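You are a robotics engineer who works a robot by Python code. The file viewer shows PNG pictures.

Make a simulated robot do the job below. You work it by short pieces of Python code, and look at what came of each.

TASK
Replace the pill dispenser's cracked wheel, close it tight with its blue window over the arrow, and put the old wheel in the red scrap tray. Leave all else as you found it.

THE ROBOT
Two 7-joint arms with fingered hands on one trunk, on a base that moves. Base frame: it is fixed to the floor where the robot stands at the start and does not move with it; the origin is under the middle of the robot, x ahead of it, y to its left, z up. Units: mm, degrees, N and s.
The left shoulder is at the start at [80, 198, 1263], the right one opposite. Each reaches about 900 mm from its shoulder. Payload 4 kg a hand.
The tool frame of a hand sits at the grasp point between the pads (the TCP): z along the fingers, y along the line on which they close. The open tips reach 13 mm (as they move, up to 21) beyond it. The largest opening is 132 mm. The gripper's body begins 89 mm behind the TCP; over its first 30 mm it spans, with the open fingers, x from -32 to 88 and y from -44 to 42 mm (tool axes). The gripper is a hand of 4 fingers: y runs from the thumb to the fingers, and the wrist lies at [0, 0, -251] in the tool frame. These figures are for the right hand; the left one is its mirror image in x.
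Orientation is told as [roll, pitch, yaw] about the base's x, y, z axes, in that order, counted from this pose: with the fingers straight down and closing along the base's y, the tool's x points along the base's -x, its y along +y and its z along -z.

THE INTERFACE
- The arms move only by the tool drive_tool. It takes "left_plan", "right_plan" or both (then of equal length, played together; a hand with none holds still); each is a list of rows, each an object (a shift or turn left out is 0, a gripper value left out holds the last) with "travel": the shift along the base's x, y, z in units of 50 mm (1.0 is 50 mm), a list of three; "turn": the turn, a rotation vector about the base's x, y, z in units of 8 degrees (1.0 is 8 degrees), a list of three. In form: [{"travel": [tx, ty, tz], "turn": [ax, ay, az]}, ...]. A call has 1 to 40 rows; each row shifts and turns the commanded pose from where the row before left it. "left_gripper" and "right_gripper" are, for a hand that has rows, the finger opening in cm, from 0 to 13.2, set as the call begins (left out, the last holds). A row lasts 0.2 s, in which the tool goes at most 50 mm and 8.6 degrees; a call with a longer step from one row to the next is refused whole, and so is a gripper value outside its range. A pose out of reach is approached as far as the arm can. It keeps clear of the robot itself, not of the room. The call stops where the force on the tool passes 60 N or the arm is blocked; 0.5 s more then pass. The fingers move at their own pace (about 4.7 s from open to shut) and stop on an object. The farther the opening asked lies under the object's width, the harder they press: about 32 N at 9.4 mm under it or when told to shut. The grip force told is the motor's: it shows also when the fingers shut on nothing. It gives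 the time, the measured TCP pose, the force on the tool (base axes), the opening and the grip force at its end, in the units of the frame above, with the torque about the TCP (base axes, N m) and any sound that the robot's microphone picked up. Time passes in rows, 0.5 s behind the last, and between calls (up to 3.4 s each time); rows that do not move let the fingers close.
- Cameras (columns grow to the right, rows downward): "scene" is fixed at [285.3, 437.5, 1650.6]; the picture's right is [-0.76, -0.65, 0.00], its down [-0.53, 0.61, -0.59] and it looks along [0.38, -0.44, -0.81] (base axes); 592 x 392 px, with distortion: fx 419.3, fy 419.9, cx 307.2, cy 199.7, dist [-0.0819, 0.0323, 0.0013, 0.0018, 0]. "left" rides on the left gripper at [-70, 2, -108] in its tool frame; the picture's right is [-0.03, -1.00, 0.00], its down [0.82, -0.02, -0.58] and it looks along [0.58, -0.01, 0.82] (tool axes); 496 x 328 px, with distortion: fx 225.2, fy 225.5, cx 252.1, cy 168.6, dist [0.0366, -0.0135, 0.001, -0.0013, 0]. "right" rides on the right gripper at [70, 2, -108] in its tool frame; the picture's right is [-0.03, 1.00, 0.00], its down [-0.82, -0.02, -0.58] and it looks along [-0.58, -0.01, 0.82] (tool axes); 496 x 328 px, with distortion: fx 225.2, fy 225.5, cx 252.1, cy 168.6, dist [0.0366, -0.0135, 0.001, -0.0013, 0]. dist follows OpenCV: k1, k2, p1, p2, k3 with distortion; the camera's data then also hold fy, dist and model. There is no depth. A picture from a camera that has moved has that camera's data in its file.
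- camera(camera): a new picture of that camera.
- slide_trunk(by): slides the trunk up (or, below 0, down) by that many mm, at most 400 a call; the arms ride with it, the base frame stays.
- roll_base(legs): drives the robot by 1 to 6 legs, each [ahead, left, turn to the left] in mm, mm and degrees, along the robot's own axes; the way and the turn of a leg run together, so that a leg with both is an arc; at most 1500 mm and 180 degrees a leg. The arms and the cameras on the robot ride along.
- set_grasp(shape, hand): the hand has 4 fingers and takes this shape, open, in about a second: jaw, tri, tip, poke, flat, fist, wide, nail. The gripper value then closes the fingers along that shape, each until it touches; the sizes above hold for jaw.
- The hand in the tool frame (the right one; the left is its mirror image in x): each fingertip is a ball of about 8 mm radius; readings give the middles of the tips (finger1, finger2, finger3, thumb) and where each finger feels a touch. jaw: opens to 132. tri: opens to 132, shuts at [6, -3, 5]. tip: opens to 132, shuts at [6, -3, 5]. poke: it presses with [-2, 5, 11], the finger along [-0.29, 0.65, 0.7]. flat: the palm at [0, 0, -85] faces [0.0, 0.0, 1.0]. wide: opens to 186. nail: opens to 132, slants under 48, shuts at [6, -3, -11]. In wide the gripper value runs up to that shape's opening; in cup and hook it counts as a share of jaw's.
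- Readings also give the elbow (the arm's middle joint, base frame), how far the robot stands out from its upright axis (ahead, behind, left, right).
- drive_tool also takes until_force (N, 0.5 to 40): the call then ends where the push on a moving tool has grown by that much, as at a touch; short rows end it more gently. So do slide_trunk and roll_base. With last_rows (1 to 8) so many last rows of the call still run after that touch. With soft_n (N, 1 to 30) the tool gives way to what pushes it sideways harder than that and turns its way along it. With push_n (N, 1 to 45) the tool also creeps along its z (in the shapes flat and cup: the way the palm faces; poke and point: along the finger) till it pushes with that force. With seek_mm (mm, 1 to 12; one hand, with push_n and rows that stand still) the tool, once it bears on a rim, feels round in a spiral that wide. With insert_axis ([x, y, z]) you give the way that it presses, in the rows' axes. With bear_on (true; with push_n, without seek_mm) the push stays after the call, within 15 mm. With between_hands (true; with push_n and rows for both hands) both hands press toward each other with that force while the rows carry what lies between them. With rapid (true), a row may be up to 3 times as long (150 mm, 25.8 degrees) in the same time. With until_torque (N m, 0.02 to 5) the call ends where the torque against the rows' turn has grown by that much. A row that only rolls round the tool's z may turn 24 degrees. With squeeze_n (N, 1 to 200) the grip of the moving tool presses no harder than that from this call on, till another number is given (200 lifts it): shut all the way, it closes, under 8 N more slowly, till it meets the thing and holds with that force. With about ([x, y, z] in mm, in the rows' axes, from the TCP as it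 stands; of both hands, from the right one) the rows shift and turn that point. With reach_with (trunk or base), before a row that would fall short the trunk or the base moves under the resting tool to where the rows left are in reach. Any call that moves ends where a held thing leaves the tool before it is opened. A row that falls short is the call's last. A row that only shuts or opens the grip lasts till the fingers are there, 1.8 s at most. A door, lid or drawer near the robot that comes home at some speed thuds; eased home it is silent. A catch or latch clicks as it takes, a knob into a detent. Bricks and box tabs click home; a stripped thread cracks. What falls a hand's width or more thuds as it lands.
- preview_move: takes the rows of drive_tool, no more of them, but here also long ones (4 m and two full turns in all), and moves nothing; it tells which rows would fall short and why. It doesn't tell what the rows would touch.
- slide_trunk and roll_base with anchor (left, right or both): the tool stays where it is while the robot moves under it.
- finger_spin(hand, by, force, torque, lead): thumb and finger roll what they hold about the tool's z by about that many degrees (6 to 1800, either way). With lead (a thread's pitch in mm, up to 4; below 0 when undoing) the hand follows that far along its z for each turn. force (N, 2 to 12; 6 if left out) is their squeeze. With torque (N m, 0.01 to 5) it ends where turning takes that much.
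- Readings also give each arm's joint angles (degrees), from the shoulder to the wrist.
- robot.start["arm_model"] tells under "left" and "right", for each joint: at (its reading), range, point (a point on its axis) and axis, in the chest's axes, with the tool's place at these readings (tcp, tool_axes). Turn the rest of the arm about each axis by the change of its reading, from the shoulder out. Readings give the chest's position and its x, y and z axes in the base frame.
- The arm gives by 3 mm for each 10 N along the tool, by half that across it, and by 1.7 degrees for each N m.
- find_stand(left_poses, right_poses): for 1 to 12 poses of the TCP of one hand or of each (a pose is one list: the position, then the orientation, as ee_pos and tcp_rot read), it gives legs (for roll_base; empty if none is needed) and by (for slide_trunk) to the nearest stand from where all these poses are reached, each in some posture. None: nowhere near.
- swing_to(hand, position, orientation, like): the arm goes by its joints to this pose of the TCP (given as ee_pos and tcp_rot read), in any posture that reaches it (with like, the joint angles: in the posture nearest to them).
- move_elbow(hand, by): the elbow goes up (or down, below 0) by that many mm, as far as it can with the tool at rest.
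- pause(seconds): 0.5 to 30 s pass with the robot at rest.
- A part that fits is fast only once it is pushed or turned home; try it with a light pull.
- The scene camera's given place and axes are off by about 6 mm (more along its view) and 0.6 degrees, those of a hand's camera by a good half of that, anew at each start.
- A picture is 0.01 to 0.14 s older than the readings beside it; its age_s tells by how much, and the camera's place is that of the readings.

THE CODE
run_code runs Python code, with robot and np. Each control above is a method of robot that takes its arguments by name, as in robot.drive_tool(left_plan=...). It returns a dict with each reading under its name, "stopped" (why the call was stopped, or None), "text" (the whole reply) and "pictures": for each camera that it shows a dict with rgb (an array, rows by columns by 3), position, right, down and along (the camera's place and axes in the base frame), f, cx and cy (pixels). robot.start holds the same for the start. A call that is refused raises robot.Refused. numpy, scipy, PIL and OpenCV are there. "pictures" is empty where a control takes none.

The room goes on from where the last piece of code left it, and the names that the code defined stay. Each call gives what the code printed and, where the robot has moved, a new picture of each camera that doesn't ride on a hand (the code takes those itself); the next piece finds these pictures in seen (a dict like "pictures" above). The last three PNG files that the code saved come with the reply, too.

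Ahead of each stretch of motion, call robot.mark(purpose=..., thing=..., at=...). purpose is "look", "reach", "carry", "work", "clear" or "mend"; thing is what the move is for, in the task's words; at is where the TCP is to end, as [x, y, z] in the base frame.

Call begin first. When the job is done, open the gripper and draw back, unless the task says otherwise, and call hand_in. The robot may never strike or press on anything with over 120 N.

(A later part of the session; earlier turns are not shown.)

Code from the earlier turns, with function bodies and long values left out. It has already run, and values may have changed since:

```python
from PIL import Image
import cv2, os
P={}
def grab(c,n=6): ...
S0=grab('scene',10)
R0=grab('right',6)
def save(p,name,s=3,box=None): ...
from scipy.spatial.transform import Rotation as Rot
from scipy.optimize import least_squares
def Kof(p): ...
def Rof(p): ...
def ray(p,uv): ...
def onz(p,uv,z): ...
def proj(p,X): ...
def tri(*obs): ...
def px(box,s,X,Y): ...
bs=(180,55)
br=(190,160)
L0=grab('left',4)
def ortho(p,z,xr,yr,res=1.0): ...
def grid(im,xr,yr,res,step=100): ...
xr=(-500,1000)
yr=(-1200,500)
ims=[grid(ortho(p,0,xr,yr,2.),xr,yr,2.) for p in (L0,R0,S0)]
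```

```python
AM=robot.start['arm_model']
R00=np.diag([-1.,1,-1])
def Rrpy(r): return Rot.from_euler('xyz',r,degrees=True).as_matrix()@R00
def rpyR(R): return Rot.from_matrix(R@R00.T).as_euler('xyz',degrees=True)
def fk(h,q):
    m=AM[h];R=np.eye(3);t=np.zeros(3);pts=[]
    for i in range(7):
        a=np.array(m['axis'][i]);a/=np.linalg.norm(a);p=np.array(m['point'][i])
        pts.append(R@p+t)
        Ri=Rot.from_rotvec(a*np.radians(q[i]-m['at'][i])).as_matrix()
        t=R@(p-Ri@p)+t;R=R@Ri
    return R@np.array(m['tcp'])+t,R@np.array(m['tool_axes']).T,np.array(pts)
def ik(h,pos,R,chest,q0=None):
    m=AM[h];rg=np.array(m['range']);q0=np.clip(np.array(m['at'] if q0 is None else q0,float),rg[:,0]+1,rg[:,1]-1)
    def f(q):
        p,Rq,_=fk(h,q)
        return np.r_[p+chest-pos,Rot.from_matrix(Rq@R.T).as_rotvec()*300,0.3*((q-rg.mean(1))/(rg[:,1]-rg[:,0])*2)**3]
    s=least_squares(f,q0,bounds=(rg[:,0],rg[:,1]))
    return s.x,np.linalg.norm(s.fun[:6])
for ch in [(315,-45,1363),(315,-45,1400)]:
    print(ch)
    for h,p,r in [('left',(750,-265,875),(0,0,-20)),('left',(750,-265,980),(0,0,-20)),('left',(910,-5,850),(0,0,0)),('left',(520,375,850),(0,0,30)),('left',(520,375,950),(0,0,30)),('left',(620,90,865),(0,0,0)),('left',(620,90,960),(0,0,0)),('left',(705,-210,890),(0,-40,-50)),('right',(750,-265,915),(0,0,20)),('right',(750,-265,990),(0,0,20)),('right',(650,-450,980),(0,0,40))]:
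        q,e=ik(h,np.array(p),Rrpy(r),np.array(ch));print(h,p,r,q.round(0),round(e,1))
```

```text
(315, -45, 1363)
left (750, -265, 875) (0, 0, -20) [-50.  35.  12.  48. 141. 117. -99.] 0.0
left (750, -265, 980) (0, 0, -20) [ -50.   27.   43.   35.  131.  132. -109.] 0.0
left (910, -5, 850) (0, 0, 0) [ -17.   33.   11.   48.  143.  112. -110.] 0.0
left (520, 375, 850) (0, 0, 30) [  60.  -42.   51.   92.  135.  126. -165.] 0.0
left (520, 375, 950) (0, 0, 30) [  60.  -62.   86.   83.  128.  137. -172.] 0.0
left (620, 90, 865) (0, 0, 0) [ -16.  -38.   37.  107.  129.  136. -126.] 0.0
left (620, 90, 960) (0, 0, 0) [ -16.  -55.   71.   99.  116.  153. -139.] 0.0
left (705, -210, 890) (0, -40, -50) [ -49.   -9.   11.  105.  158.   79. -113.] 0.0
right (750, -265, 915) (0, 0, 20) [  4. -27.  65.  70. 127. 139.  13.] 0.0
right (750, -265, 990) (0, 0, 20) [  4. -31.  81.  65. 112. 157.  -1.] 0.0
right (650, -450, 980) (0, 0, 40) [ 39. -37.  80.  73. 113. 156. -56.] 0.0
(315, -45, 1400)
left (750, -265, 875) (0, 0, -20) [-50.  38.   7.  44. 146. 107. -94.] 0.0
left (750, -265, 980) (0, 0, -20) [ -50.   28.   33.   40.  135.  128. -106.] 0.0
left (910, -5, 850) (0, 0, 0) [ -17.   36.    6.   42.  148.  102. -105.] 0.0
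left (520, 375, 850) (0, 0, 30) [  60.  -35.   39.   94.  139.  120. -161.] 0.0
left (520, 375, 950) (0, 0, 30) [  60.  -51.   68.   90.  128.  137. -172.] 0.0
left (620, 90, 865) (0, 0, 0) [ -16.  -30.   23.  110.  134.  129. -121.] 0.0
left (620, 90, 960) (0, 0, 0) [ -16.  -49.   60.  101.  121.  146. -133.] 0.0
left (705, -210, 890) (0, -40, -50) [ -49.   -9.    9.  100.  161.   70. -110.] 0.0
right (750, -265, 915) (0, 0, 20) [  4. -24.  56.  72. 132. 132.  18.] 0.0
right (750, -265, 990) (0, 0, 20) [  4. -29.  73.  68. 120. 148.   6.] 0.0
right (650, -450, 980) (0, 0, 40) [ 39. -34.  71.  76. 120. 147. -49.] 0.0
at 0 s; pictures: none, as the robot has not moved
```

```python
robot.mark(purpose='reach',thing='pill dispenser',at=[710,-398,1062])
r=robot.slide_trunk(by=130); print(r['stopped'])
R1=grab('right',4)
r=robot.roll_base(legs=[[315,-42,0]]); print(r['text'])
last=r
R2=grab('right');L2=grab('left')
save(R1,'a.png',2);save(R2,'b.png',3);save(L2,'c.png',3)
```

```text
None
clock: 5.0
left_ee_pos: [697.1, -37.7, 1061.2]
left_tcp_rot: [0.1, 0.1, 0.1]
left_force: [0.1, 0.7, 0.7]
left_wrist_torque: [0.02, -0.01, -0.01]
left_width: 131.8
left_gripper_force: 0.0
left_shape: jaw
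left_fingertips: [[-17.9, 74.0, 5.2], [17.9, 75.0, 4.6], [17.8, -73.9, 4.5], [-18.4, -73.6, 4.8]]
left_joint angles: [-32.0, -32.2, 95.1, 54.8, 107.0, 162.6, -130.9]
left_elbow: [450.1, 116.5, 1205.4]
right_ee_pos: [706.1, -394.1, 1060.8]
right_tcp_rot: [0.0, 0.2, 0.1]
right_force: [0.2, -0.6, -0.7]
right_wrist_torque: [0.0, 0.03, 0.0]
right_width: 132.2
right_gripper_force: 0.1
right_shape: jaw
right_fingertips: [[18.1, 73.7, 4.9], [-17.3, 74.1, 5.2], [-18.0, -74.2, 5.1], [18.2, -74.8, 5.4]]
right_joint angles: [26.1, -36.2, 96.2, 58.0, 105.6, 164.1, -10.5]
right_elbow: [445.1, -266.8, 1200.3]
trunk travel left (down, up): [-800.0, 40.0]
robot x, y, heading: [309.1, -39.2, 0.1]
stands out: [486.0, 275.0, 323.0, 435.0]
chest position: [311.8, -44.2, 1390.2]
chest axes: [[1.0, 0.0014, -0.0027], [-0.0014, 1.0, 0.0009], [0.0027, -0.0009, 1.0]]
at 5 s; pictures: scene, a.png, b.png, c.png
```

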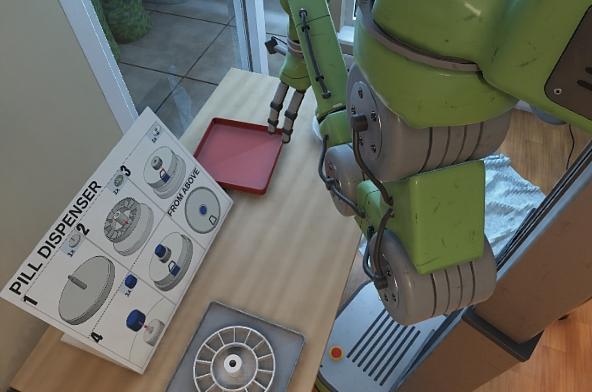

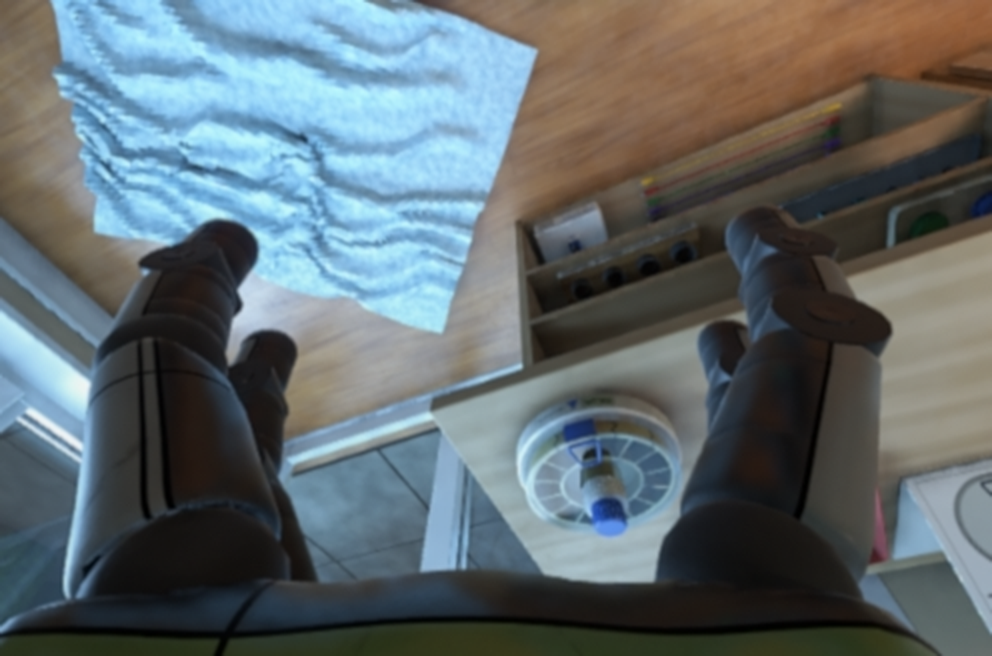

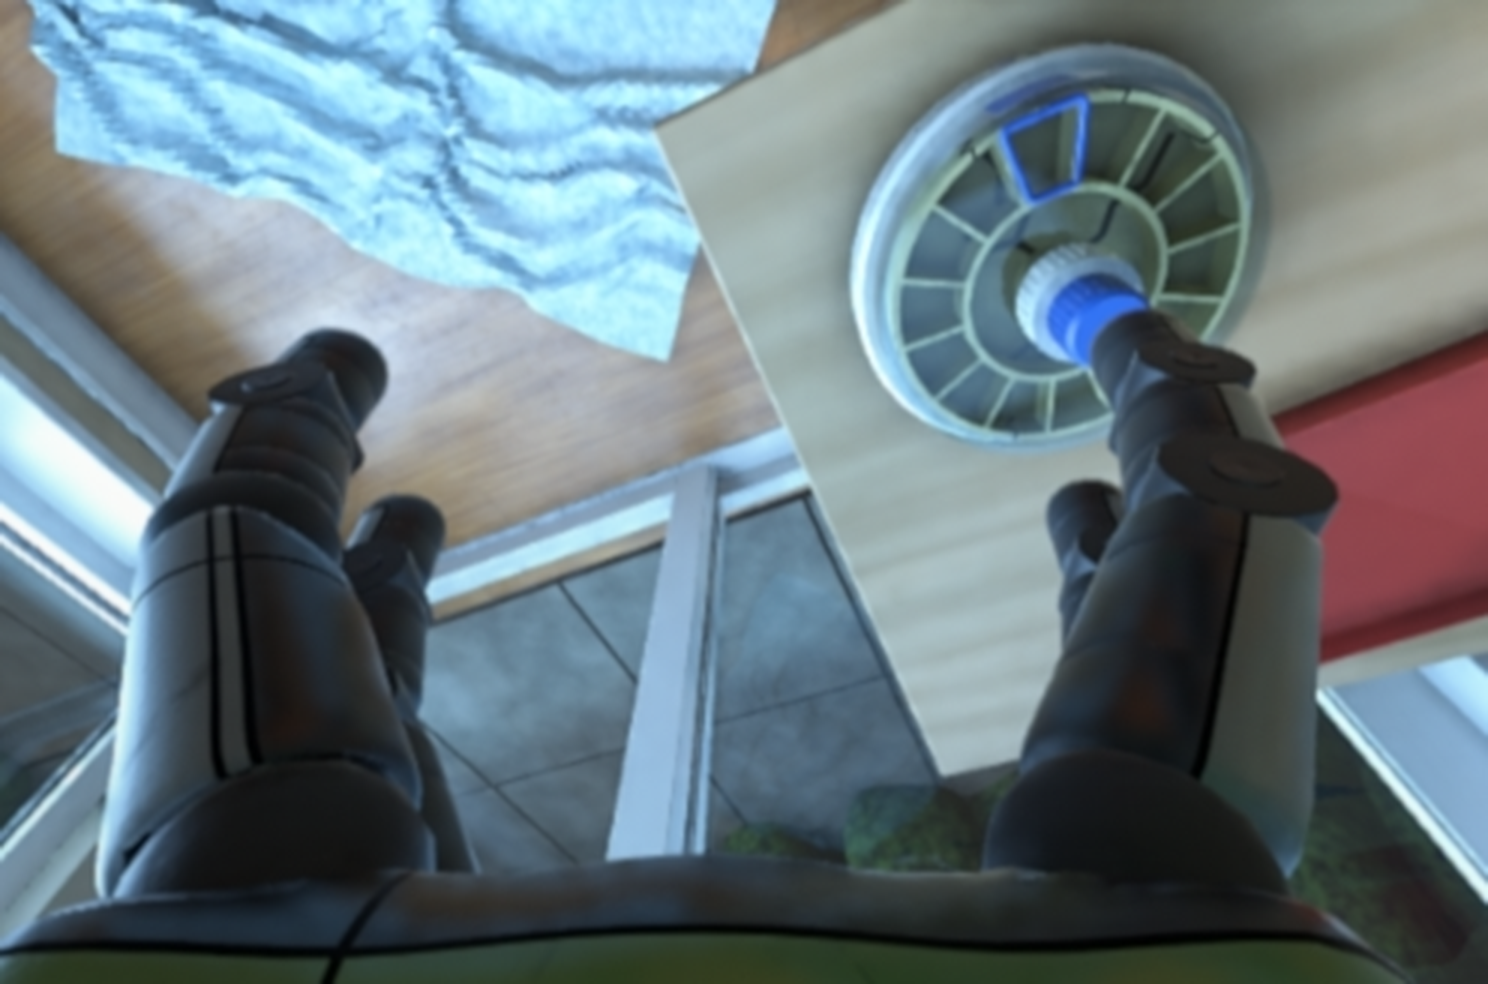

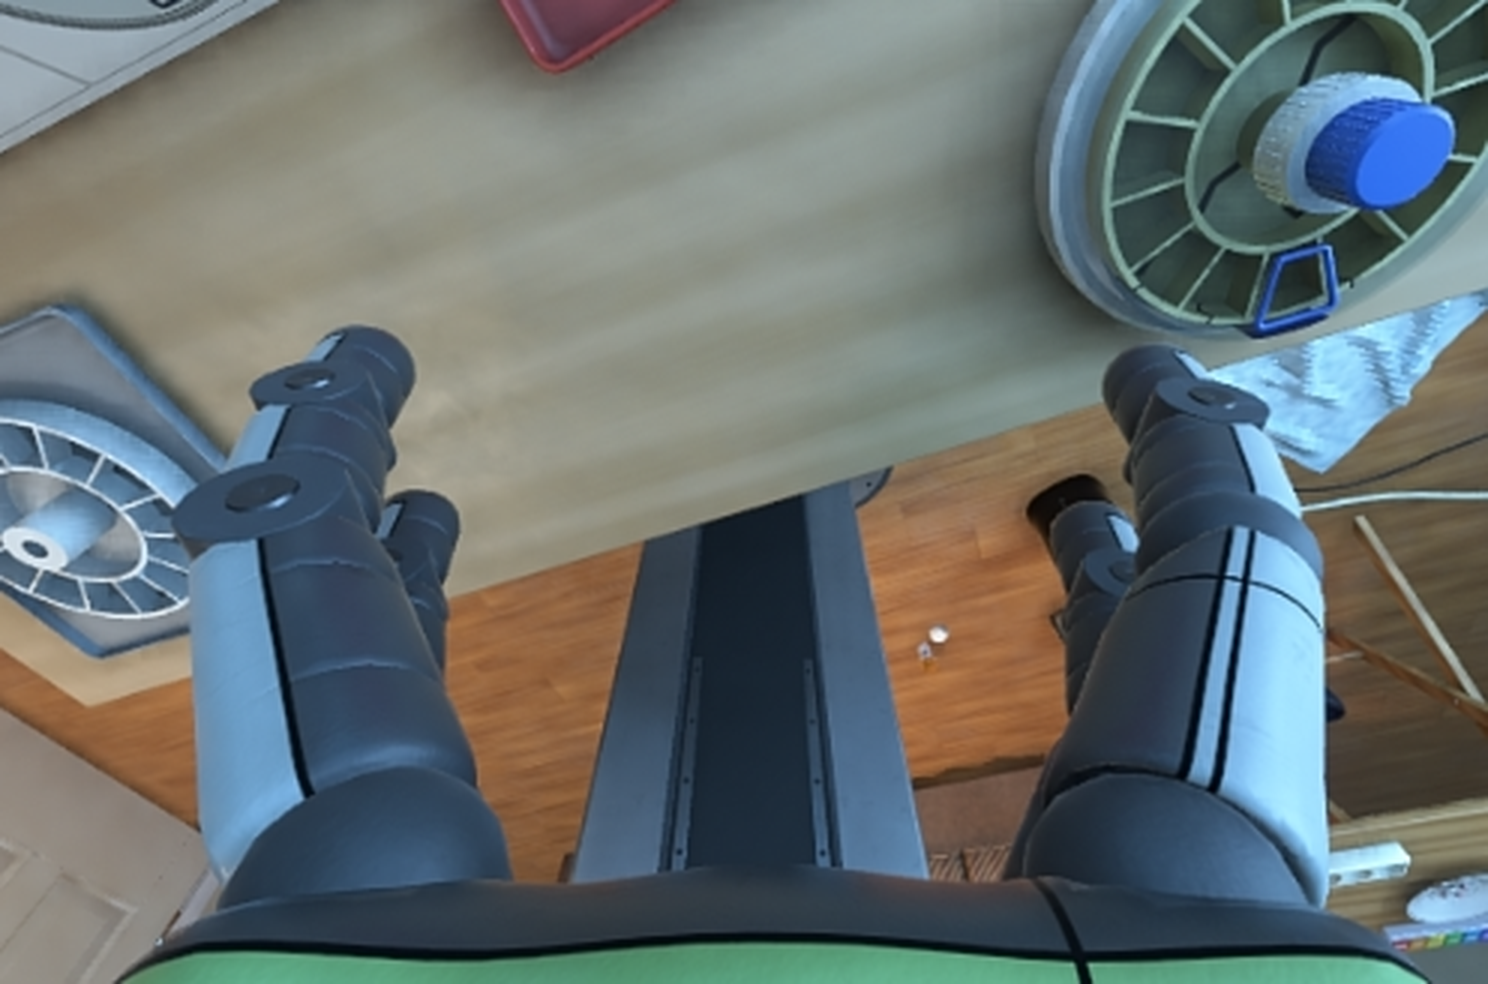

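```python
save(R1,'a.png',12,(250,190,350,275));save(R2,'b.png',8,(275,5,435,160));save(L2,'c.png',9,(336,0,496,125))
print(tri((R1,(304.3,262)),(L2,(1404/3-.5,156/3-.5)),(S0,px(bs,6,1010,290))))
print(tri((R1,(304.3,262)),(L2,(1404/3-.5,156/3-.5))))
print(tri((R0,px(br,4,58,400)),(R2,(654/3-.5,127/3-.5)),(R1,(430/2-.5,411/2-.5))))
print(tri((R0,px(br,4,1183,552)),(L2,(553/3-.5,68/3-.5))))
print(tri((S0,px((160,290),8,581,587)),(L2,(32/3-.5,549/3-.5))))
```

```text
(array([ 741.26, -258.93,  915.47]), [array([0.9, 4.1]), array([10.9, -5.3]), array([1.5, 5.2])])
(array([ 736.33, -258.67,  908.6 ]), [array([ 0.6, -0.7]), array([ 2.3, -0.8])])
(array([ 671.62, -441.82,  815.46]), [array([-0.1, -0.4]), array([-0.2, -0.2]), array([0.2, 0.4])])
(array([750.53,  43.27, 843.35]), [array([ 0.8, -0.1]), array([ 0.7, -0.7])])
(array([516.02, 369.73, 864.44]), [array([3.7, 0.3]), array([-4.9, -2. ])])
at 5 s; pictures: a.png, b.png, c.png
```

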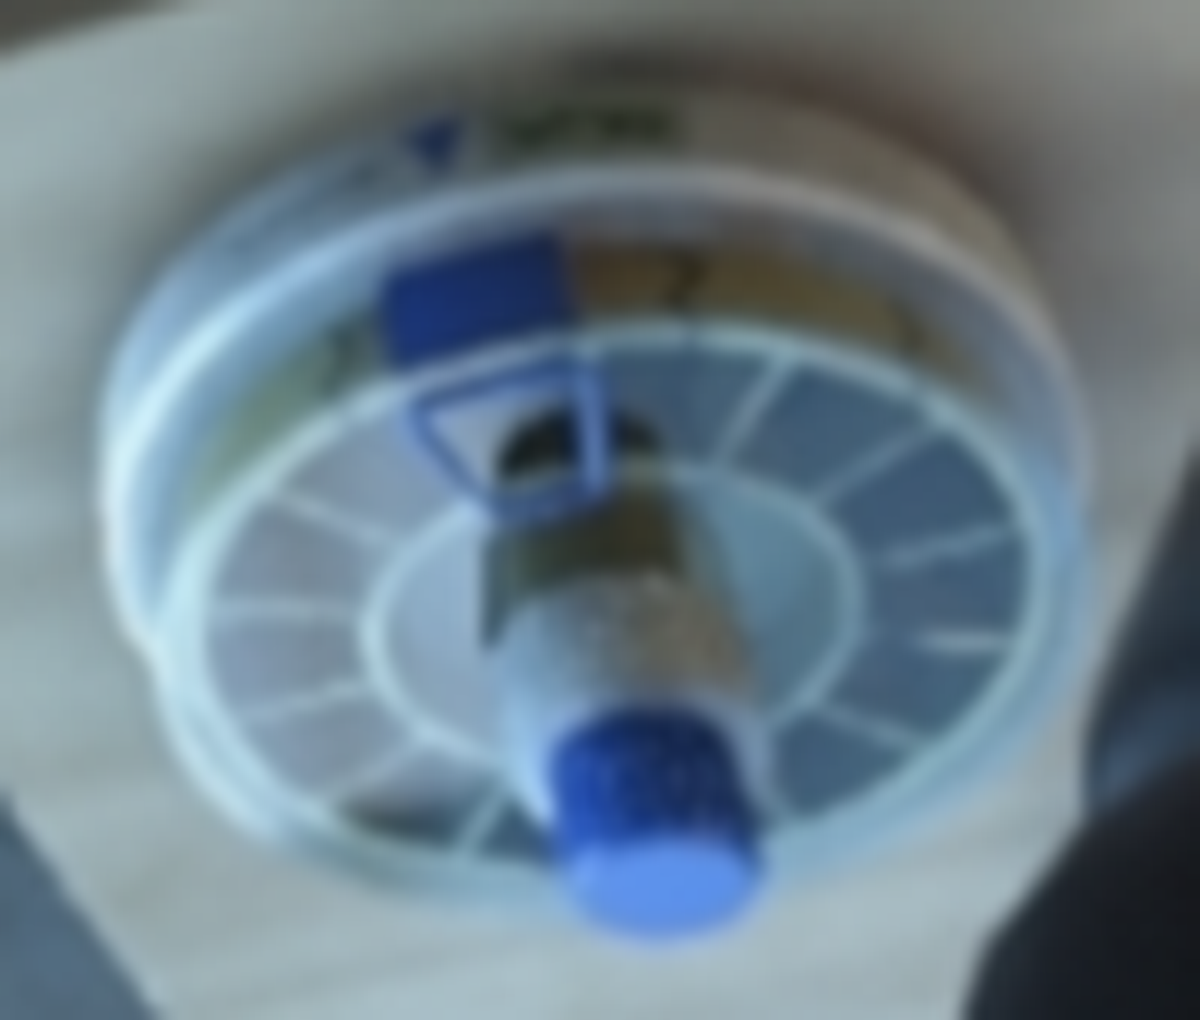

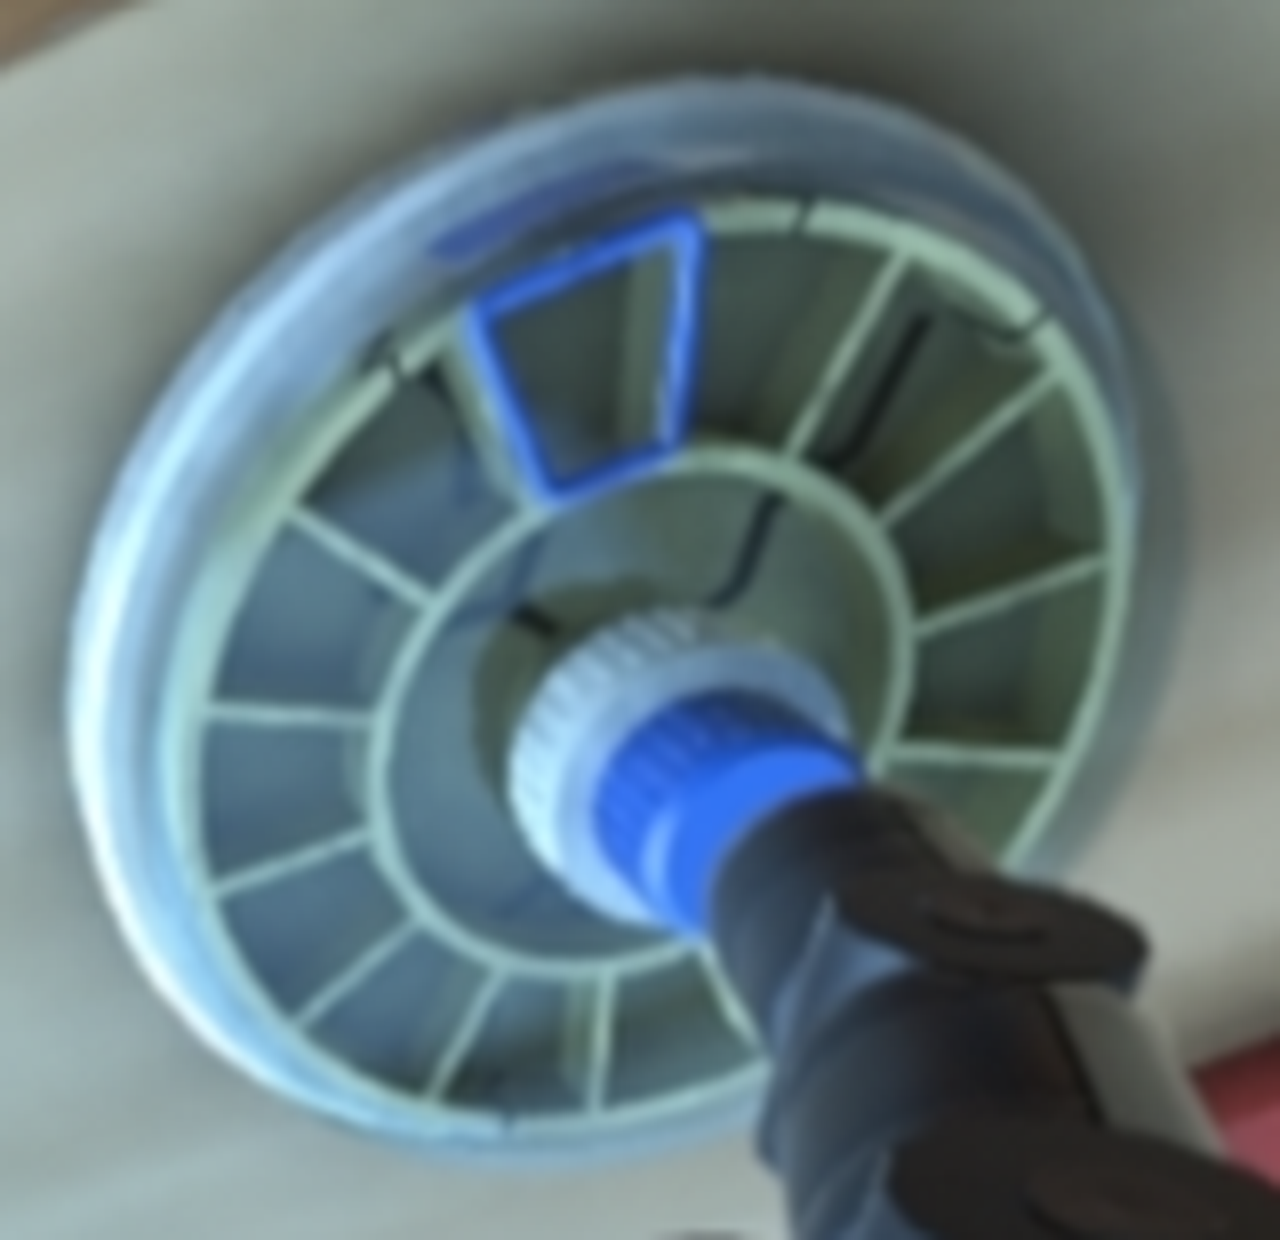

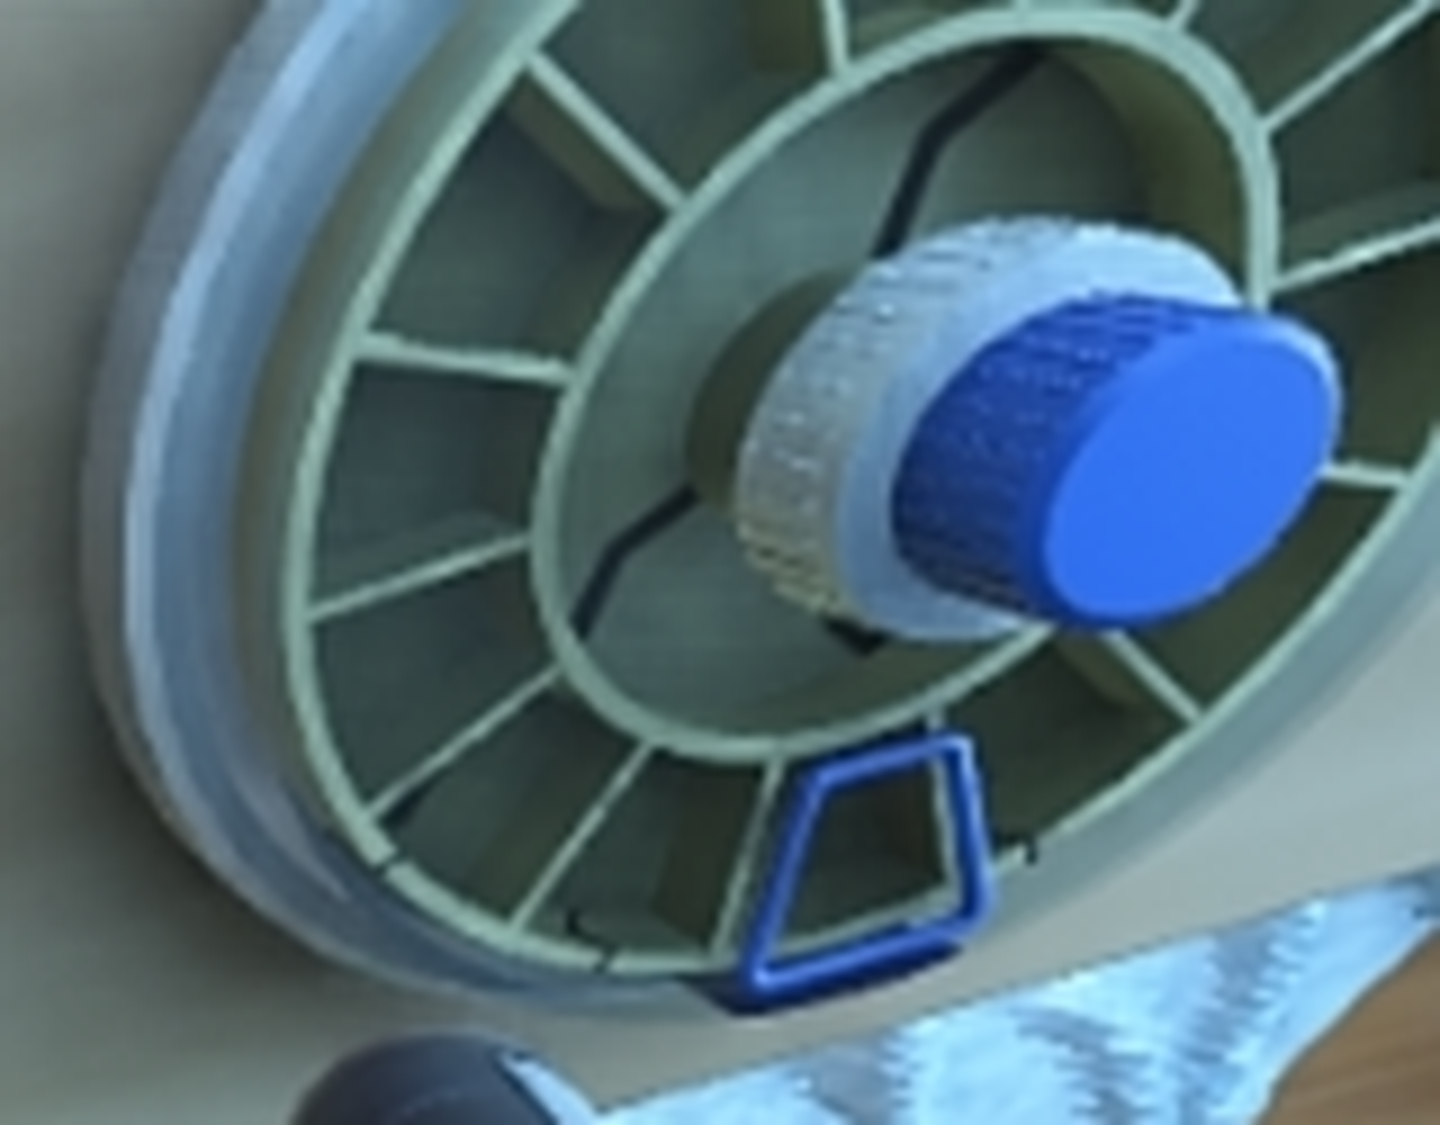

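```python
for p in (R0,R1,R2): p['cam']='right'
for p in (L0,L2): p['cam']='left'
S0['cam']='scene'
CAL={c:np.zeros(6) for c in ['left','right','scene']}
def corr(p,cal=None):
    d=(cal or CAL)[p['cam']]; R=Rof(p).T
    U,_,Vt=np.linalg.svd(R);R=U@Vt
    q=dict(p); q['position']=p['position']+R@d[:3]
    R2_=R@Rot.from_rotvec(np.radians(d[3:])).as_matrix()
    q['right'],q['down'],q['along']=R2_.T
    return q
def pts(box,s,l): return np.array([px(box,s,*x) for x in l])
TH=np.linspace(0,2*np.pi,181)
def circ(x,y,z,r): return np.c_[x+r*np.cos(TH),y+r*np.sin(TH),np.full_like(TH,z)]
def rays(p,uv):
    x=cv2.undistortPoints(np.array(uv,float).reshape(-1,1,2),Kof(p),np.array(p['dist']))[:,0]
    return np.c_[x,np.ones(len(x))]@Rof(p)
def onzs(p,uv,z):
    d=rays(p,uv);return p['position']+d*((z-p['position'][2])/d[:,2:3])
def cres(p,uv,x,y,z,r):
    f=lambda u: np.hypot(*(onzs(p,u,z)[:,:2]-[x,y]).T)-r
    e=f(uv);g=np.hypot(f(uv+[.1,0])-e,f(uv+[0,.1])-e)/.1
    return e/g
a=((250,190),12);b=((275,5),8);c=((336,0),9);s=((300,85),12);o=((230,220),8)
CO=[(R1,'wo',pts(*a,[(700,330),(850,365),(990,460),(1038,570),(980,705),(260,490),(195,620),(250,760),(400,840),(520,345)])),
(R1,'wi',pts(*a,[(370,640),(400,555),(430,735),(780,485),(853,590),(815,700)])),
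(R1,'nt',pts(*a,[(660,842),(660,938),(570,890),(757,880)])),
(R1,'nb',pts(*a,[(650,705),(580,730),(715,722)])),
(R1,'bb',pts(*a,[(620,88),(800,112),(950,198),(300,172),(160,290)])),
(R1,'lt',pts(*a,[(450,900),(270,835),(170,710),(900,825),(1050,685)])),
(R0,'bb',pts(*o,[(700,252),(860,275),(500,282),(350,350),(255,440)])),
(R2,'wo',pts(*b,[(750,212),(905,240),(1060,360),(1120,555),(1070,760),(595,1118),(430,1108),(290,1030),(205,895),(195,712),(282,505),(420,352)])),
(R2,'wi',pts(*b,[(790,465),(875,528),(905,637),(878,755),(607,967),(503,962),(420,915),(380,830),(382,718),(435,607),(520,522)])),
(R2,'nb',pts(*b,[(593,810),(630,735),(730,688),(800,710),(625,880)])),
(R2,'kb',pts(*b,[(508,780),(545,680),(620,618),(535,860)])),
(R2,'bt',pts(*b,[(68,720),(100,545),(200,365),(740,75),(900,108),(1030,210),(120,920)])),
(L2,'wo',pts(*c,[(520,50),(420,190),(345,345),(295,618),(320,760),(365,825),(510,935),(660,965),(1205,728),(1415,485),(1090,820)])),
(L2,'wi',pts(*c,[(845,80),(688,215),(575,378),(542,540),(565,665),(655,735),(778,748),(935,705),(1265,280),(1255,135),(1175,38),(1022,20)])),
(L2,'nt',pts(*c,[(1035,540),(1065,440),(1150,350),(1250,312),(1340,400),(1305,505),(1220,590),(1120,628),(1055,603)])),
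(L2,'nb',pts(*c,[(892,500),(920,415),(1000,335),(1080,300),(915,570)])),
(L2,'kt',pts(*c,[(835,520),(880,385),(980,280),(1130,228),(1215,265),(880,620),(960,640)])),
(L2,'kb',pts(*c,[(736,495),(765,405),(830,310),(755,570)])),
(L2,'bt',pts(*c,[(128,560),(160,340),(230,150),(310,20),(150,720)])),
(L2,'bb',pts(*c,[(82,520),(110,310),(175,140),(260,10),(110,690)])),
(L2,'lt',pts(*c,[(1200,790),(1350,650),(1430,550),(1060,895)])),
(S0,'wo',pts(*s,[(232,400),(255,470),(340,565),(470,628),(610,638),(755,608),(865,525),(860,325),(785,240),(385,203),(290,280)])),
(S0,'wi',pts(*s,[(370,385),(415,490),(500,528),(595,535),(685,510),(750,385),(700,302),(445,283)])),
]
PO={'corner':[(S0,px(bs,6,1327,315)),(R0,px(br,4,58,400)),(R2,(654/3-.5,127/3-.5)),(R1,(430/2-.5,411/2-.5))],
'farc':[(S0,px(bs,6,308,75)),(R2,(943/3-.5,776/3-.5))],
'hub':[(S0,px((160,290),8,581,587)),(L2,(32/3-.5,549/3-.5))],
'cloth':[(S0,(1203/3-.5,935/3-.5)),(R0,(541/2-.5,54/2-.5)),(L0,(649/2-.5,63/2-.5)),(R1,(537/2-.5,49/2-.5)),(L2,(1322/3-.5,473/3-.5))],
'w1':[(R2,px(*b,690,225)),(L2,px(*c,757,982)),(R1,px(*a,588,372))],
'w2':[(R2,px(*b,475,313)),(L2,px(*c,980,915)),(R1,px(*a,412,412))],
'w3':[(R2,px(*b,548,500)),(L2,px(*c,962,740))],
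'w4':[(R2,px(*b,675,448)),(L2,px(*c,820,778))]}
G0=dict(x=737,y=-259,zw=860,rwo=75,rwi=43,znt=909,rn=16,zkt=890,rk=22,zkb=872,zb=838,rb=92,zt=815,rl=85)
CD={'wo':('zw','rwo'),'wi':('zw','rwi'),'nt':('znt','rn'),'nb':('zkt','rn'),'kt':('zkt','rk'),'kb':('zkb','rk'),'bt':('zb','rb'),'bb':('zt','rb'),'lt':('zkb','rl')}
EXTRA=[]
def bundle():
    global CAL,G,PT
    gk=list(G0);pk=list(PO)
    x0=np.r_[np.zeros(18),[G0[k] for k in gk],np.concatenate([tri(*PO[k])[0] for k in pk])]
    def un(x): return dict(zip(['left','right','scene'],x[:18].reshape(3,6))),dict(zip(gk,x[18:18+len(gk)])),dict(zip(pk,x[18+len(gk):].reshape(-1,3)))
    def f(x):
        cal,g,pt=un(x);e=[]
        for c_ in cal: e.append(cal[c_]/(np.array([2,2,2,.25,.25,.25])*(2 if c_=='scene' else 1)))
        for p,k,uv in CO: e.append(cres(corr(p,cal),uv,g['x'],g['y'],g[CD[k][0]],g[CD[k][1]])/0.6)
        for k in pk:
            for p,uv in PO[k]: e.append((proj(corr(p,cal),pt[k])[0]-uv)/0.5)
        e.append([pt['corner'][2]-g['zt'],pt['farc'][2]-g['zt'],(pt['cloth'][2]-3)/4])
        for fn in EXTRA: e.append(fn(cal,g,pt))
        return np.concatenate(e)
    s_=least_squares(f,x0,loss='soft_l1',x_scale='jac');CAL,G,PT=un(s_.x)
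    sd=un(np.sqrt(np.diag(np.linalg.inv(s_.jac.T@s_.jac))))
    print('rms',np.sqrt(np.mean(s_.fun**2)));print(CAL);print({k:(round(v,1),round(sd[1][k],1)) for k,v in G.items()});print(PT)
np.set_printoptions(precision=2,suppress=True,legacy='1.25')
bundle()
```

```text
rms 20.565706571169265
{'left': array([ 2.25,  0.54, -3.38,  0.17, -0.31,  0.34]), 'right': array([ 3.08, -0.72,  0.51, -0.1 ,  0.08,  0.06]), 'scene': array([ 1.96,  5.3 ,  8.97, -0.52,  0.28, -0.01])}
{'x': (735.6, 1.9), 'y': (-256.1, 3.0), 'zw': (863.9, 2.0), 'rwo': (73.9, 0.3), 'rwi': (42.8, 0.2), 'znt': (914.1, 2.0), 'rn': (15.5, 0.2), 'zkt': (890.7, 2.0), 'rk': (22.1, 0.3), 'zkb': (870.3, 2.2), 'zb': (838.6, 2.4), 'rb': (89.3, 0.5), 'zt': (821.3, 2.0), 'rl': (77.1, 1.1)}
{'corner': array([ 671.83, -437.84,  816.28]), 'farc': array([1173.11, -241.53,  820.61]), 'hub': array([510.99, 374.91, 859.09]), 'cloth': array([ 389.9 , -278.75,    4.3 ]), 'w1': array([ 661.95, -268.09,  870.64]), 'w2': array([ 671.99, -296.1 ,  870.12]), 'w3': array([ 696.96, -280.54,  870.87]), 'w4': array([ 690.95, -263.26,  871.01])}
at 5 s; pictures: none, as the robot has not moved
```

```python
def report():
    for p,k,uv in CO: print(p['cam'],k,cres(corr(p),uv,G['x'],G['y'],G[CD[k][0]],G[CD[k][1]]).round(1))
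    for k in PO: print(k,[(p['cam'],(proj(corr(p),PT[k])[0]-uv).round(1)) for p,uv in PO[k]])
report()
```

```text
right wo [ 0.7  0.1 -0.3  0.1 -0.2 -0.1 -0.  -0.2 -0.5  0.7]
right wi [-0.1  0.2  0.1  0.8 -0.1  0.7]
right nt [-0.7 -0.5 -0.  -0.5]
right nb [-0.1 -0.6  0.1]
right bb [-0.1 -0.2 -1.  -0.2 -0.3]
right lt [ 0.1  0.6  1.1 -0.1  0.3]
right bb [ 0.1 -0.2 -0.5 -0.9 -0.2]
right wo [ 0.4 -0.5 -0.4  0.5  0.4  0.  -0.3 -0.5 -0.2  0.  -0.3 -0.2]
right wi [ 0.3  0.5 -0.1 -0.4 -0.3 -0.1  0.3 -0.3 -0.2 -0.2 -0.3]
right nb [ 0.1 -0.3 -0.2  1.5  0.8]
right kb [0.1 0.  0.3 1.3]
right bt [ 1.5  1.7  1.2  0.5  0.3 -0.6 -0. ]
left wo [-0.   0.4  0.4  0.5  0.9 -0.1 -0.3  0.1  0.2  0.   0.5]
left wi [-0.4 -0.6  0.3 -0.2  0.7 -0.  -0.4  0.2  0.1  0.2  0.2 -0.9]
left nt [-0.9 -0.   0.5  0.6 -0.5 -0.1  0.2  0.3 -0.5]
left nb [ 0.1  0.2 -0.2 -0.2  0.5]
left kt [-0.2  0.4  0.6  0.1 -0.4 -0.4 -0. ]
left kb [-0.1 -0.7 -0.5  0.3]
left bt [-0.9 -0.6  0.2 -0.1 -1. ]
left bb [-0.   0.8  1.2  0.4 -0.8]
left lt [-0.3 -0.6 -0.9  0.9]
scene wo [-0.3 -0.6 -0.4  0.1 -0.2  0.1  0.1 -0.6  0.2 -0.  -1.1]
scene wi [-0.   0.5  0.2 -0.1 -0.1 -0.3  0.7  0.5]
corner [('scene', array([ 0.1, -0.1])), ('right', array([0.1, 0.2])), ('right', array([-0.2, -0.2])), ('right', array([0.3, 0.7]))]
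farc [('scene', array([0.6, 0.1])), ('right', array([0.2, 1.1]))]
hub [('scene', array([0.1, 0. ])), ('left', array([-0.1, -0.1]))]
cloth [('scene', array([-0.2, -0.2])), ('right', array([-0.2, -0.6])), ('left', array([0.2, 0.8])), ('right', array([0.1, 0.4])), ('left', array([-142.7,  -58.1]))]
w1 [('right', array([ 0.1, -0.2])), ('left', array([ 0.1, -0.3])), ('right', array([-0.1, -0. ]))]
w2 [('right', array([ 0.1, -0. ])), ('left', array([-0.1, -0. ])), ('right', array([-0.3,  0.2]))]
w3 [('right', array([ 0.1, -0.3])), ('left', array([ 0.1, -0.2]))]
w4 [('right', array([-0.1,  0.3])), ('left', array([-0.1,  0.3]))]
at 5 s; pictures: none, as the robot has not moved
```

```python
PO['cloth']=PO['cloth'][:4]
G0['zbb']=818;CD['bb']=('zbb','rb')
bundle()
def fing_cam(p,rd,h,cal=None):
    R=Rrpy(rd[h+'_tcp_rot']);return np.array(rd[h+'_ee_pos'])+np.array(rd[h+'_fingertips'])@R.T
def sil(p,X,r=8):
    d=X-p['position'];L=np.linalg.norm(d);d/=L;u=np.cross(d,[1,0,0.]);u/=np.linalg.norm(u);v=np.cross(d,u)
    return X+r*(np.outer(np.cos(TH),u)+np.outer(np.sin(TH),v))
def over(p,name,curves,s=6,box=None,col=(255,255,0)):
    box=box or (0,0,p['rgb'].shape[1],p['rgb'].shape[0])
    im=Image.fromarray(p['rgb']).crop(box);im=np.array(im.resize((int(im.width*s),int(im.height*s)),Image.LANCZOS))
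    for X in curves:
        uv=(proj(corr(p),X)-np.array(box[:2])+.5)*s
        for u in (uv[::3] if len(uv)>20 else uv):
            if np.all(np.abs(u)<5000): cv2.circle(im,(int(round(u[0])),int(round(u[1]))),1 if len(uv)>20 else 3,col,-1)
    if name: Image.fromarray(im).save(name)
    return im
for p,h,n in [(R2,'right','a.png'),(L2,'left','b.png')]:
    cs=[sil(corr(p),X) for X in fing_cam(p,last,h)]
    Image.fromarray(np.hstack([over(p,None,cs,8,(80,95,170,205)),over(p,None,cs,8,(335,95,425,205))])).save(n)
    R=Rrpy(last[h+'_tcp_rot']);print(R.T@(p['position']-last[h+'_ee_pos']), R.T@p['along'])
print(Rrpy(robot.start['right_tcp_rot']).T@(R0['position']-robot.start['right_ee_pos']))
```

```text
rms 0.786143645735917
{'left': array([ 1.38,  0.39, -3.38, -0.02, -0.14,  0.18]), 'right': array([ 2.65, -0.4 ,  0.4 , -0.05,  0.15,  0.08]), 'scene': array([ 5.83,  3.86,  6.03, -0.66,  0.1 , -0.22])}
{'x': (735.6, 1.8), 'y': (-255.9, 2.4), 'zw': (863.8, 1.9), 'rwo': (74.0, 0.3), 'rwi': (42.9, 0.2), 'znt': (913.9, 1.9), 'rn': (15.5, 0.2), 'zkt': (890.5, 1.9), 'rk': (22.1, 0.3), 'zkb': (870.1, 2.1), 'zb': (838.8, 2.3), 'rb': (89.6, 0.4), 'zt': (815.1, 2.3), 'rl': (77.3, 1.1), 'zbb': (822.1, 1.9)}
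{'corner': array([ 672.18, -438.03,  815.14]), 'farc': array([1178.36, -240.04,  815.13]), 'hub': array([507.89, 375.34, 858.84]), 'cloth': array([ 389.25, -277.76,    3.05]), 'w1': array([ 661.84, -268.08,  870.83]), 'w2': array([ 671.95, -296.11,  870.25]), 'w3': array([ 696.93, -280.47,  870.91]), 'w4': array([ 690.87, -263.18,  871.08])}
[  69.78   -0.28 -108.16] [-0.58 -0.01  0.82]
[ -70.91   -0.04 -106.72] [ 0.58 -0.01  0.82]
[  66.8     1.29 -108.5 ]
at 5 s; pictures: a.png, b.png
```

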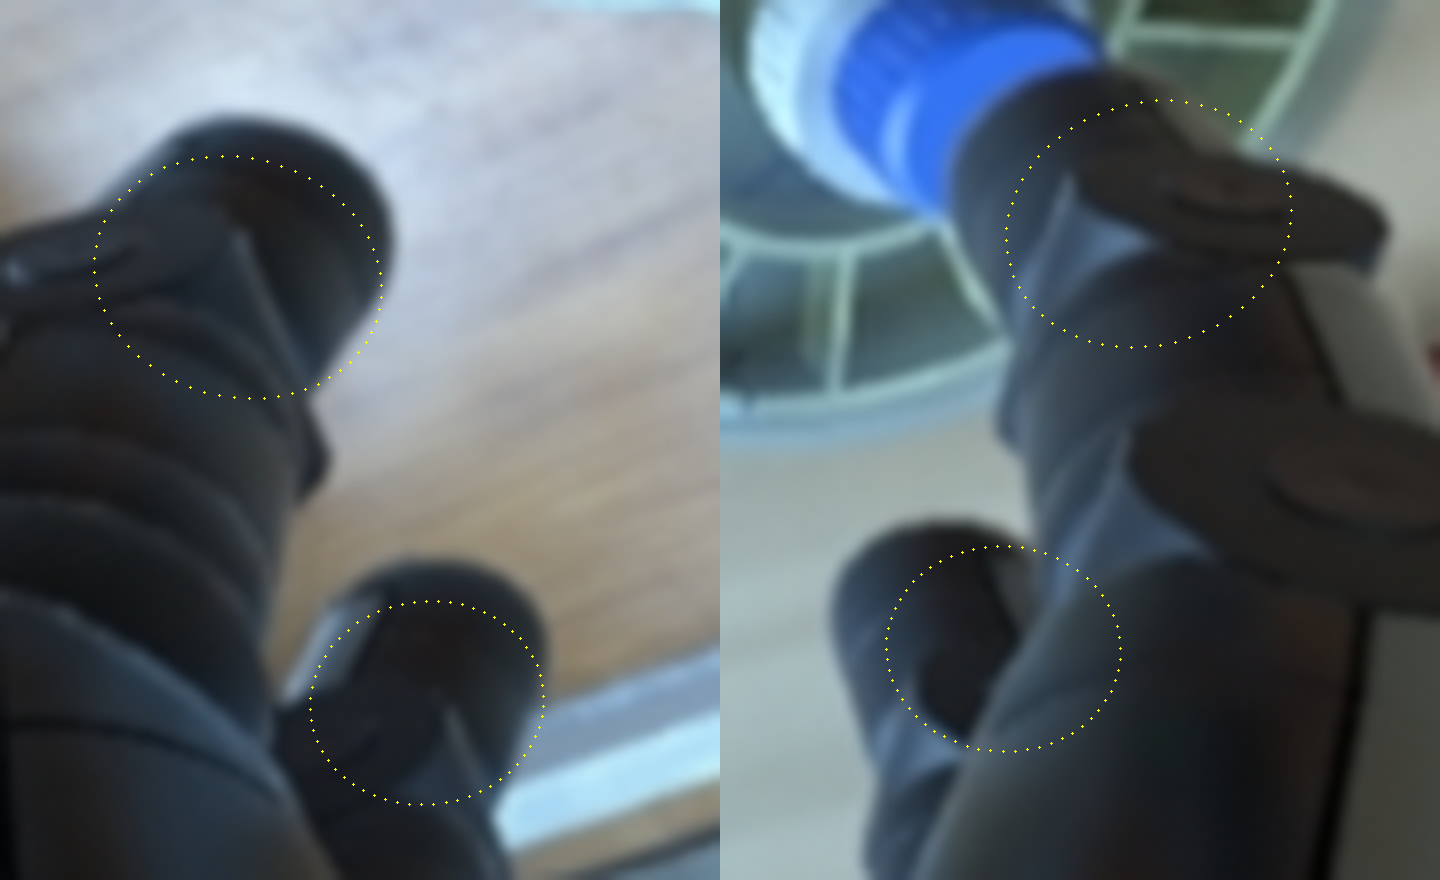

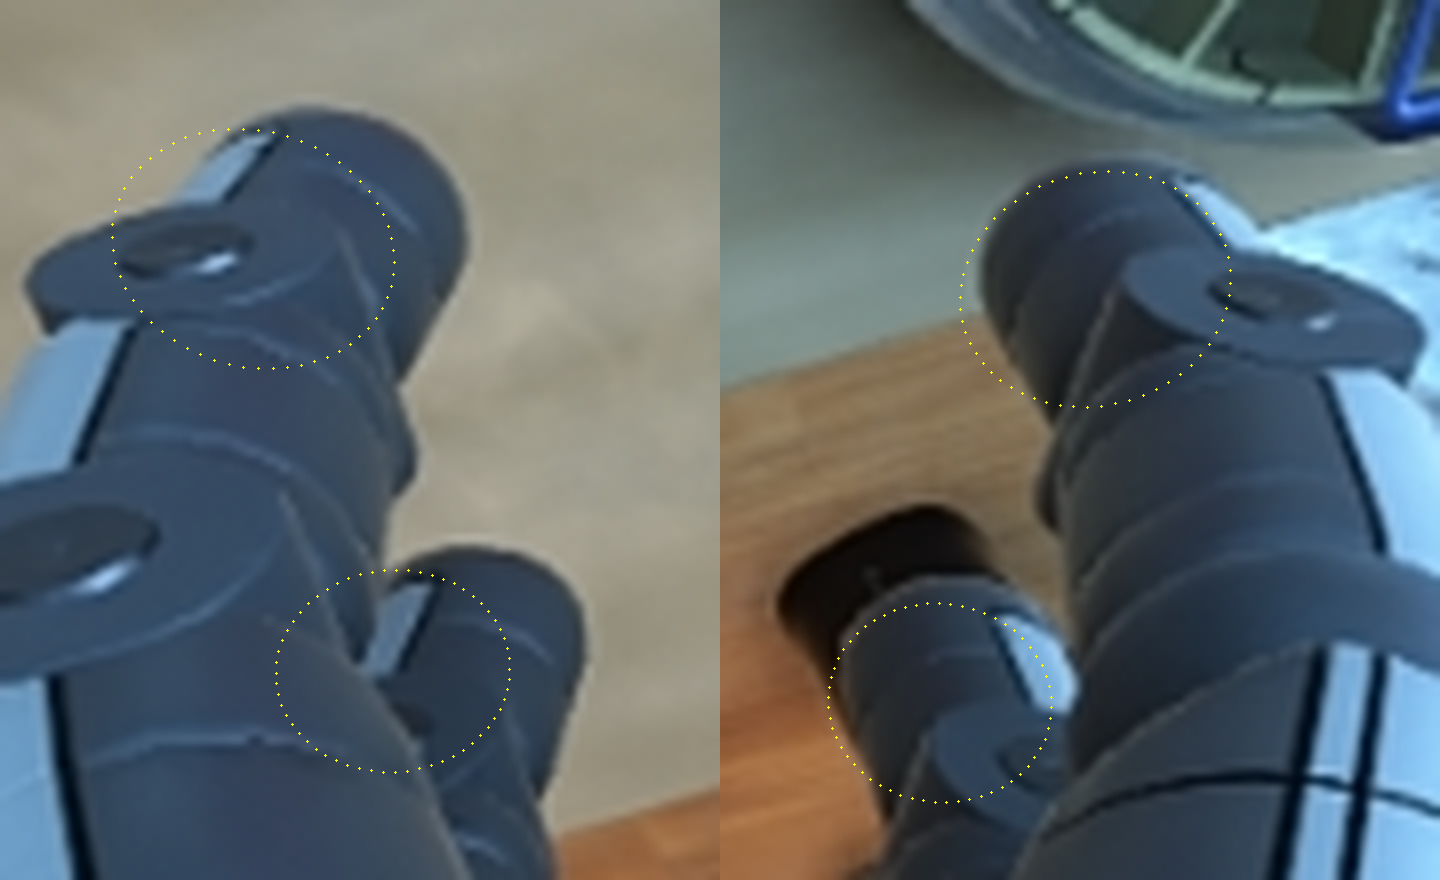

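```python
def mount(h):
    sg=1 if h=='right' else -1
    ph=np.radians(1.5);al=np.arcsin(0.5778)
    along=np.array([-sg*np.sin(al)*np.cos(ph),-np.sin(al)*np.sin(ph),np.cos(al)])
    right=np.array([-np.sin(ph),sg*np.cos(ph),0]);down=np.cross(along,right)
    return np.array([sg*70,1.83,-108]),np.c_[right,down,along]
def toolof(p):
    t,Rc=mount(p['cam']);U,_,Vt=np.linalg.svd(Rof(p).T);R=U@Vt@Rc.T
    return p['position']-R@t,R
def intool(p):
    t,Rc=mount(p['cam']);q=dict(p);q['position']=t;q['right'],q['down'],q['along']=Rc.T;return q
for p in (R0,R1,R2,L0,L2): t,R=toolof(p);print(t,rpyR(R))
fa=((80,95),8);fb=((335-90,95),8)
FO=[(intool(R2),[18,-74],pts(*fa,[(180,130),(250,116),(330,140),(380,190),(394,250)])),
(intool(R2),[-18,-74],pts(*fa,[(380,570),(440,557),(505,578),(545,630)])),
(intool(R2),[18,74],pts(*fb,[(950,190),(975,120),(1040,75),(1110,65)])),
(intool(R2),[-18,74],pts(*fb,[(830,620),(850,562),(900,527),(960,520)])),
(intool(L2),[-18,74],pts(*fa,[(260,115),(320,106),(400,130),(450,180),(468,240)])),
(intool(L2),[18,74],pts(*fa,[(420,553),(475,545),(540,570),(582,630)])),
(intool(L2),[-18,-74],pts(*fb,[(980,270),(1005,205),(1060,165),(1130,153)])),
(intool(L2),[18,-74],pts(*fb,[(840,670),(860,615),(910,582),(960,576)]))]
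G0['tipz']=6;G0['tipr']=8;G0['tipy']=0
def fres(cal,g,pt):
    e=[[(g['tipz']-5)/2,(g['tipr']-8)/0.7,g['tipy']/0.7]]
    for p,xy,uv in FO:
        q=corr(p,cal);d=rays(q,uv);d/=np.linalg.norm(d,axis=1)[:,None]
        X=np.array([xy[0],xy[1]+np.sign(xy[1])*g['tipy'],g['tipz']])-q['position']
        e.append((np.linalg.norm(np.cross(d,X),axis=1)-g['tipr'])/0.5)
    return np.concatenate(e)
EXTRA=[fres]
bundle();print(fres(CAL,G,PT)*.5)
```

```text
[ 398.27 -353.67  932.18] [0.07 0.01 0.02]
[ 397.26 -354.45 1060.31] [0.04 0.07 0.09]
[ 706.12 -395.93 1060.82] [0.16 0.31 0.08]
[388.87   3.86 930.92] [0.05 0.01 0.  ]
[ 697.83  -39.42 1060.04] [0.14 0.2  0.05]
rms 0.7703866686479591
{'left': array([-0.47, -0.26, -3.48, -0.03,  0.07,  0.27]), 'right': array([ 2.97,  1.8 , -0.44,  0.09,  0.15, -0.  ]), 'scene': array([ 4.7 ,  4.49,  5.37, -0.62,  0.13, -0.32])}
{'x': (736.3, 0.5), 'y': (-255.3, 0.5), 'zw': (864.3, 1.7), 'rwo': (74.1, 0.2), 'rwi': (42.9, 0.2), 'znt': (914.3, 1.7), 'rn': (15.5, 0.2), 'zkt': (891.0, 1.7), 'rk': (22.2, 0.3), 'zkb': (870.6, 1.9), 'zb': (840.0, 2.1), 'rb': (89.9, 0.4), 'zt': (816.0, 2.2), 'rl': (77.5, 1.0), 'zbb': (823.3, 1.7), 'tipz': (7.2, 1.7), 'tipr': (8.2, 0.3), 'tipy': (-0.7, 0.4)}
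{'corner': array([ 672.86, -437.81,  816.16]), 'farc': array([1178.83, -239.26,  815.88]), 'hub': array([508.2 , 375.72, 857.07]), 'cloth': array([ 388.99, -278.7 ,    3.79]), 'w1': array([ 662.48, -267.47,  871.48]), 'w2': array([ 672.63, -295.59,  870.88]), 'w3': array([ 697.64, -279.89,  871.41]), 'w4': array([ 691.56, -262.54,  871.6 ])}
[ 0.55  0.15 -0.49 -0.11  0.13  0.28  0.2  -0.13 -0.25 -0.01  0.13  0.22
 -0.15  0.3   0.22  0.03  0.1   0.06 -0.1  -0.19  0.05  0.08  0.16  0.12
  0.1   0.11 -0.06 -0.36 -0.13 -0.36 -0.02  0.04 -0.   -0.15 -0.08 -0.11
 -0.05]
at 5 s; pictures: none, as the robot has not moved
```

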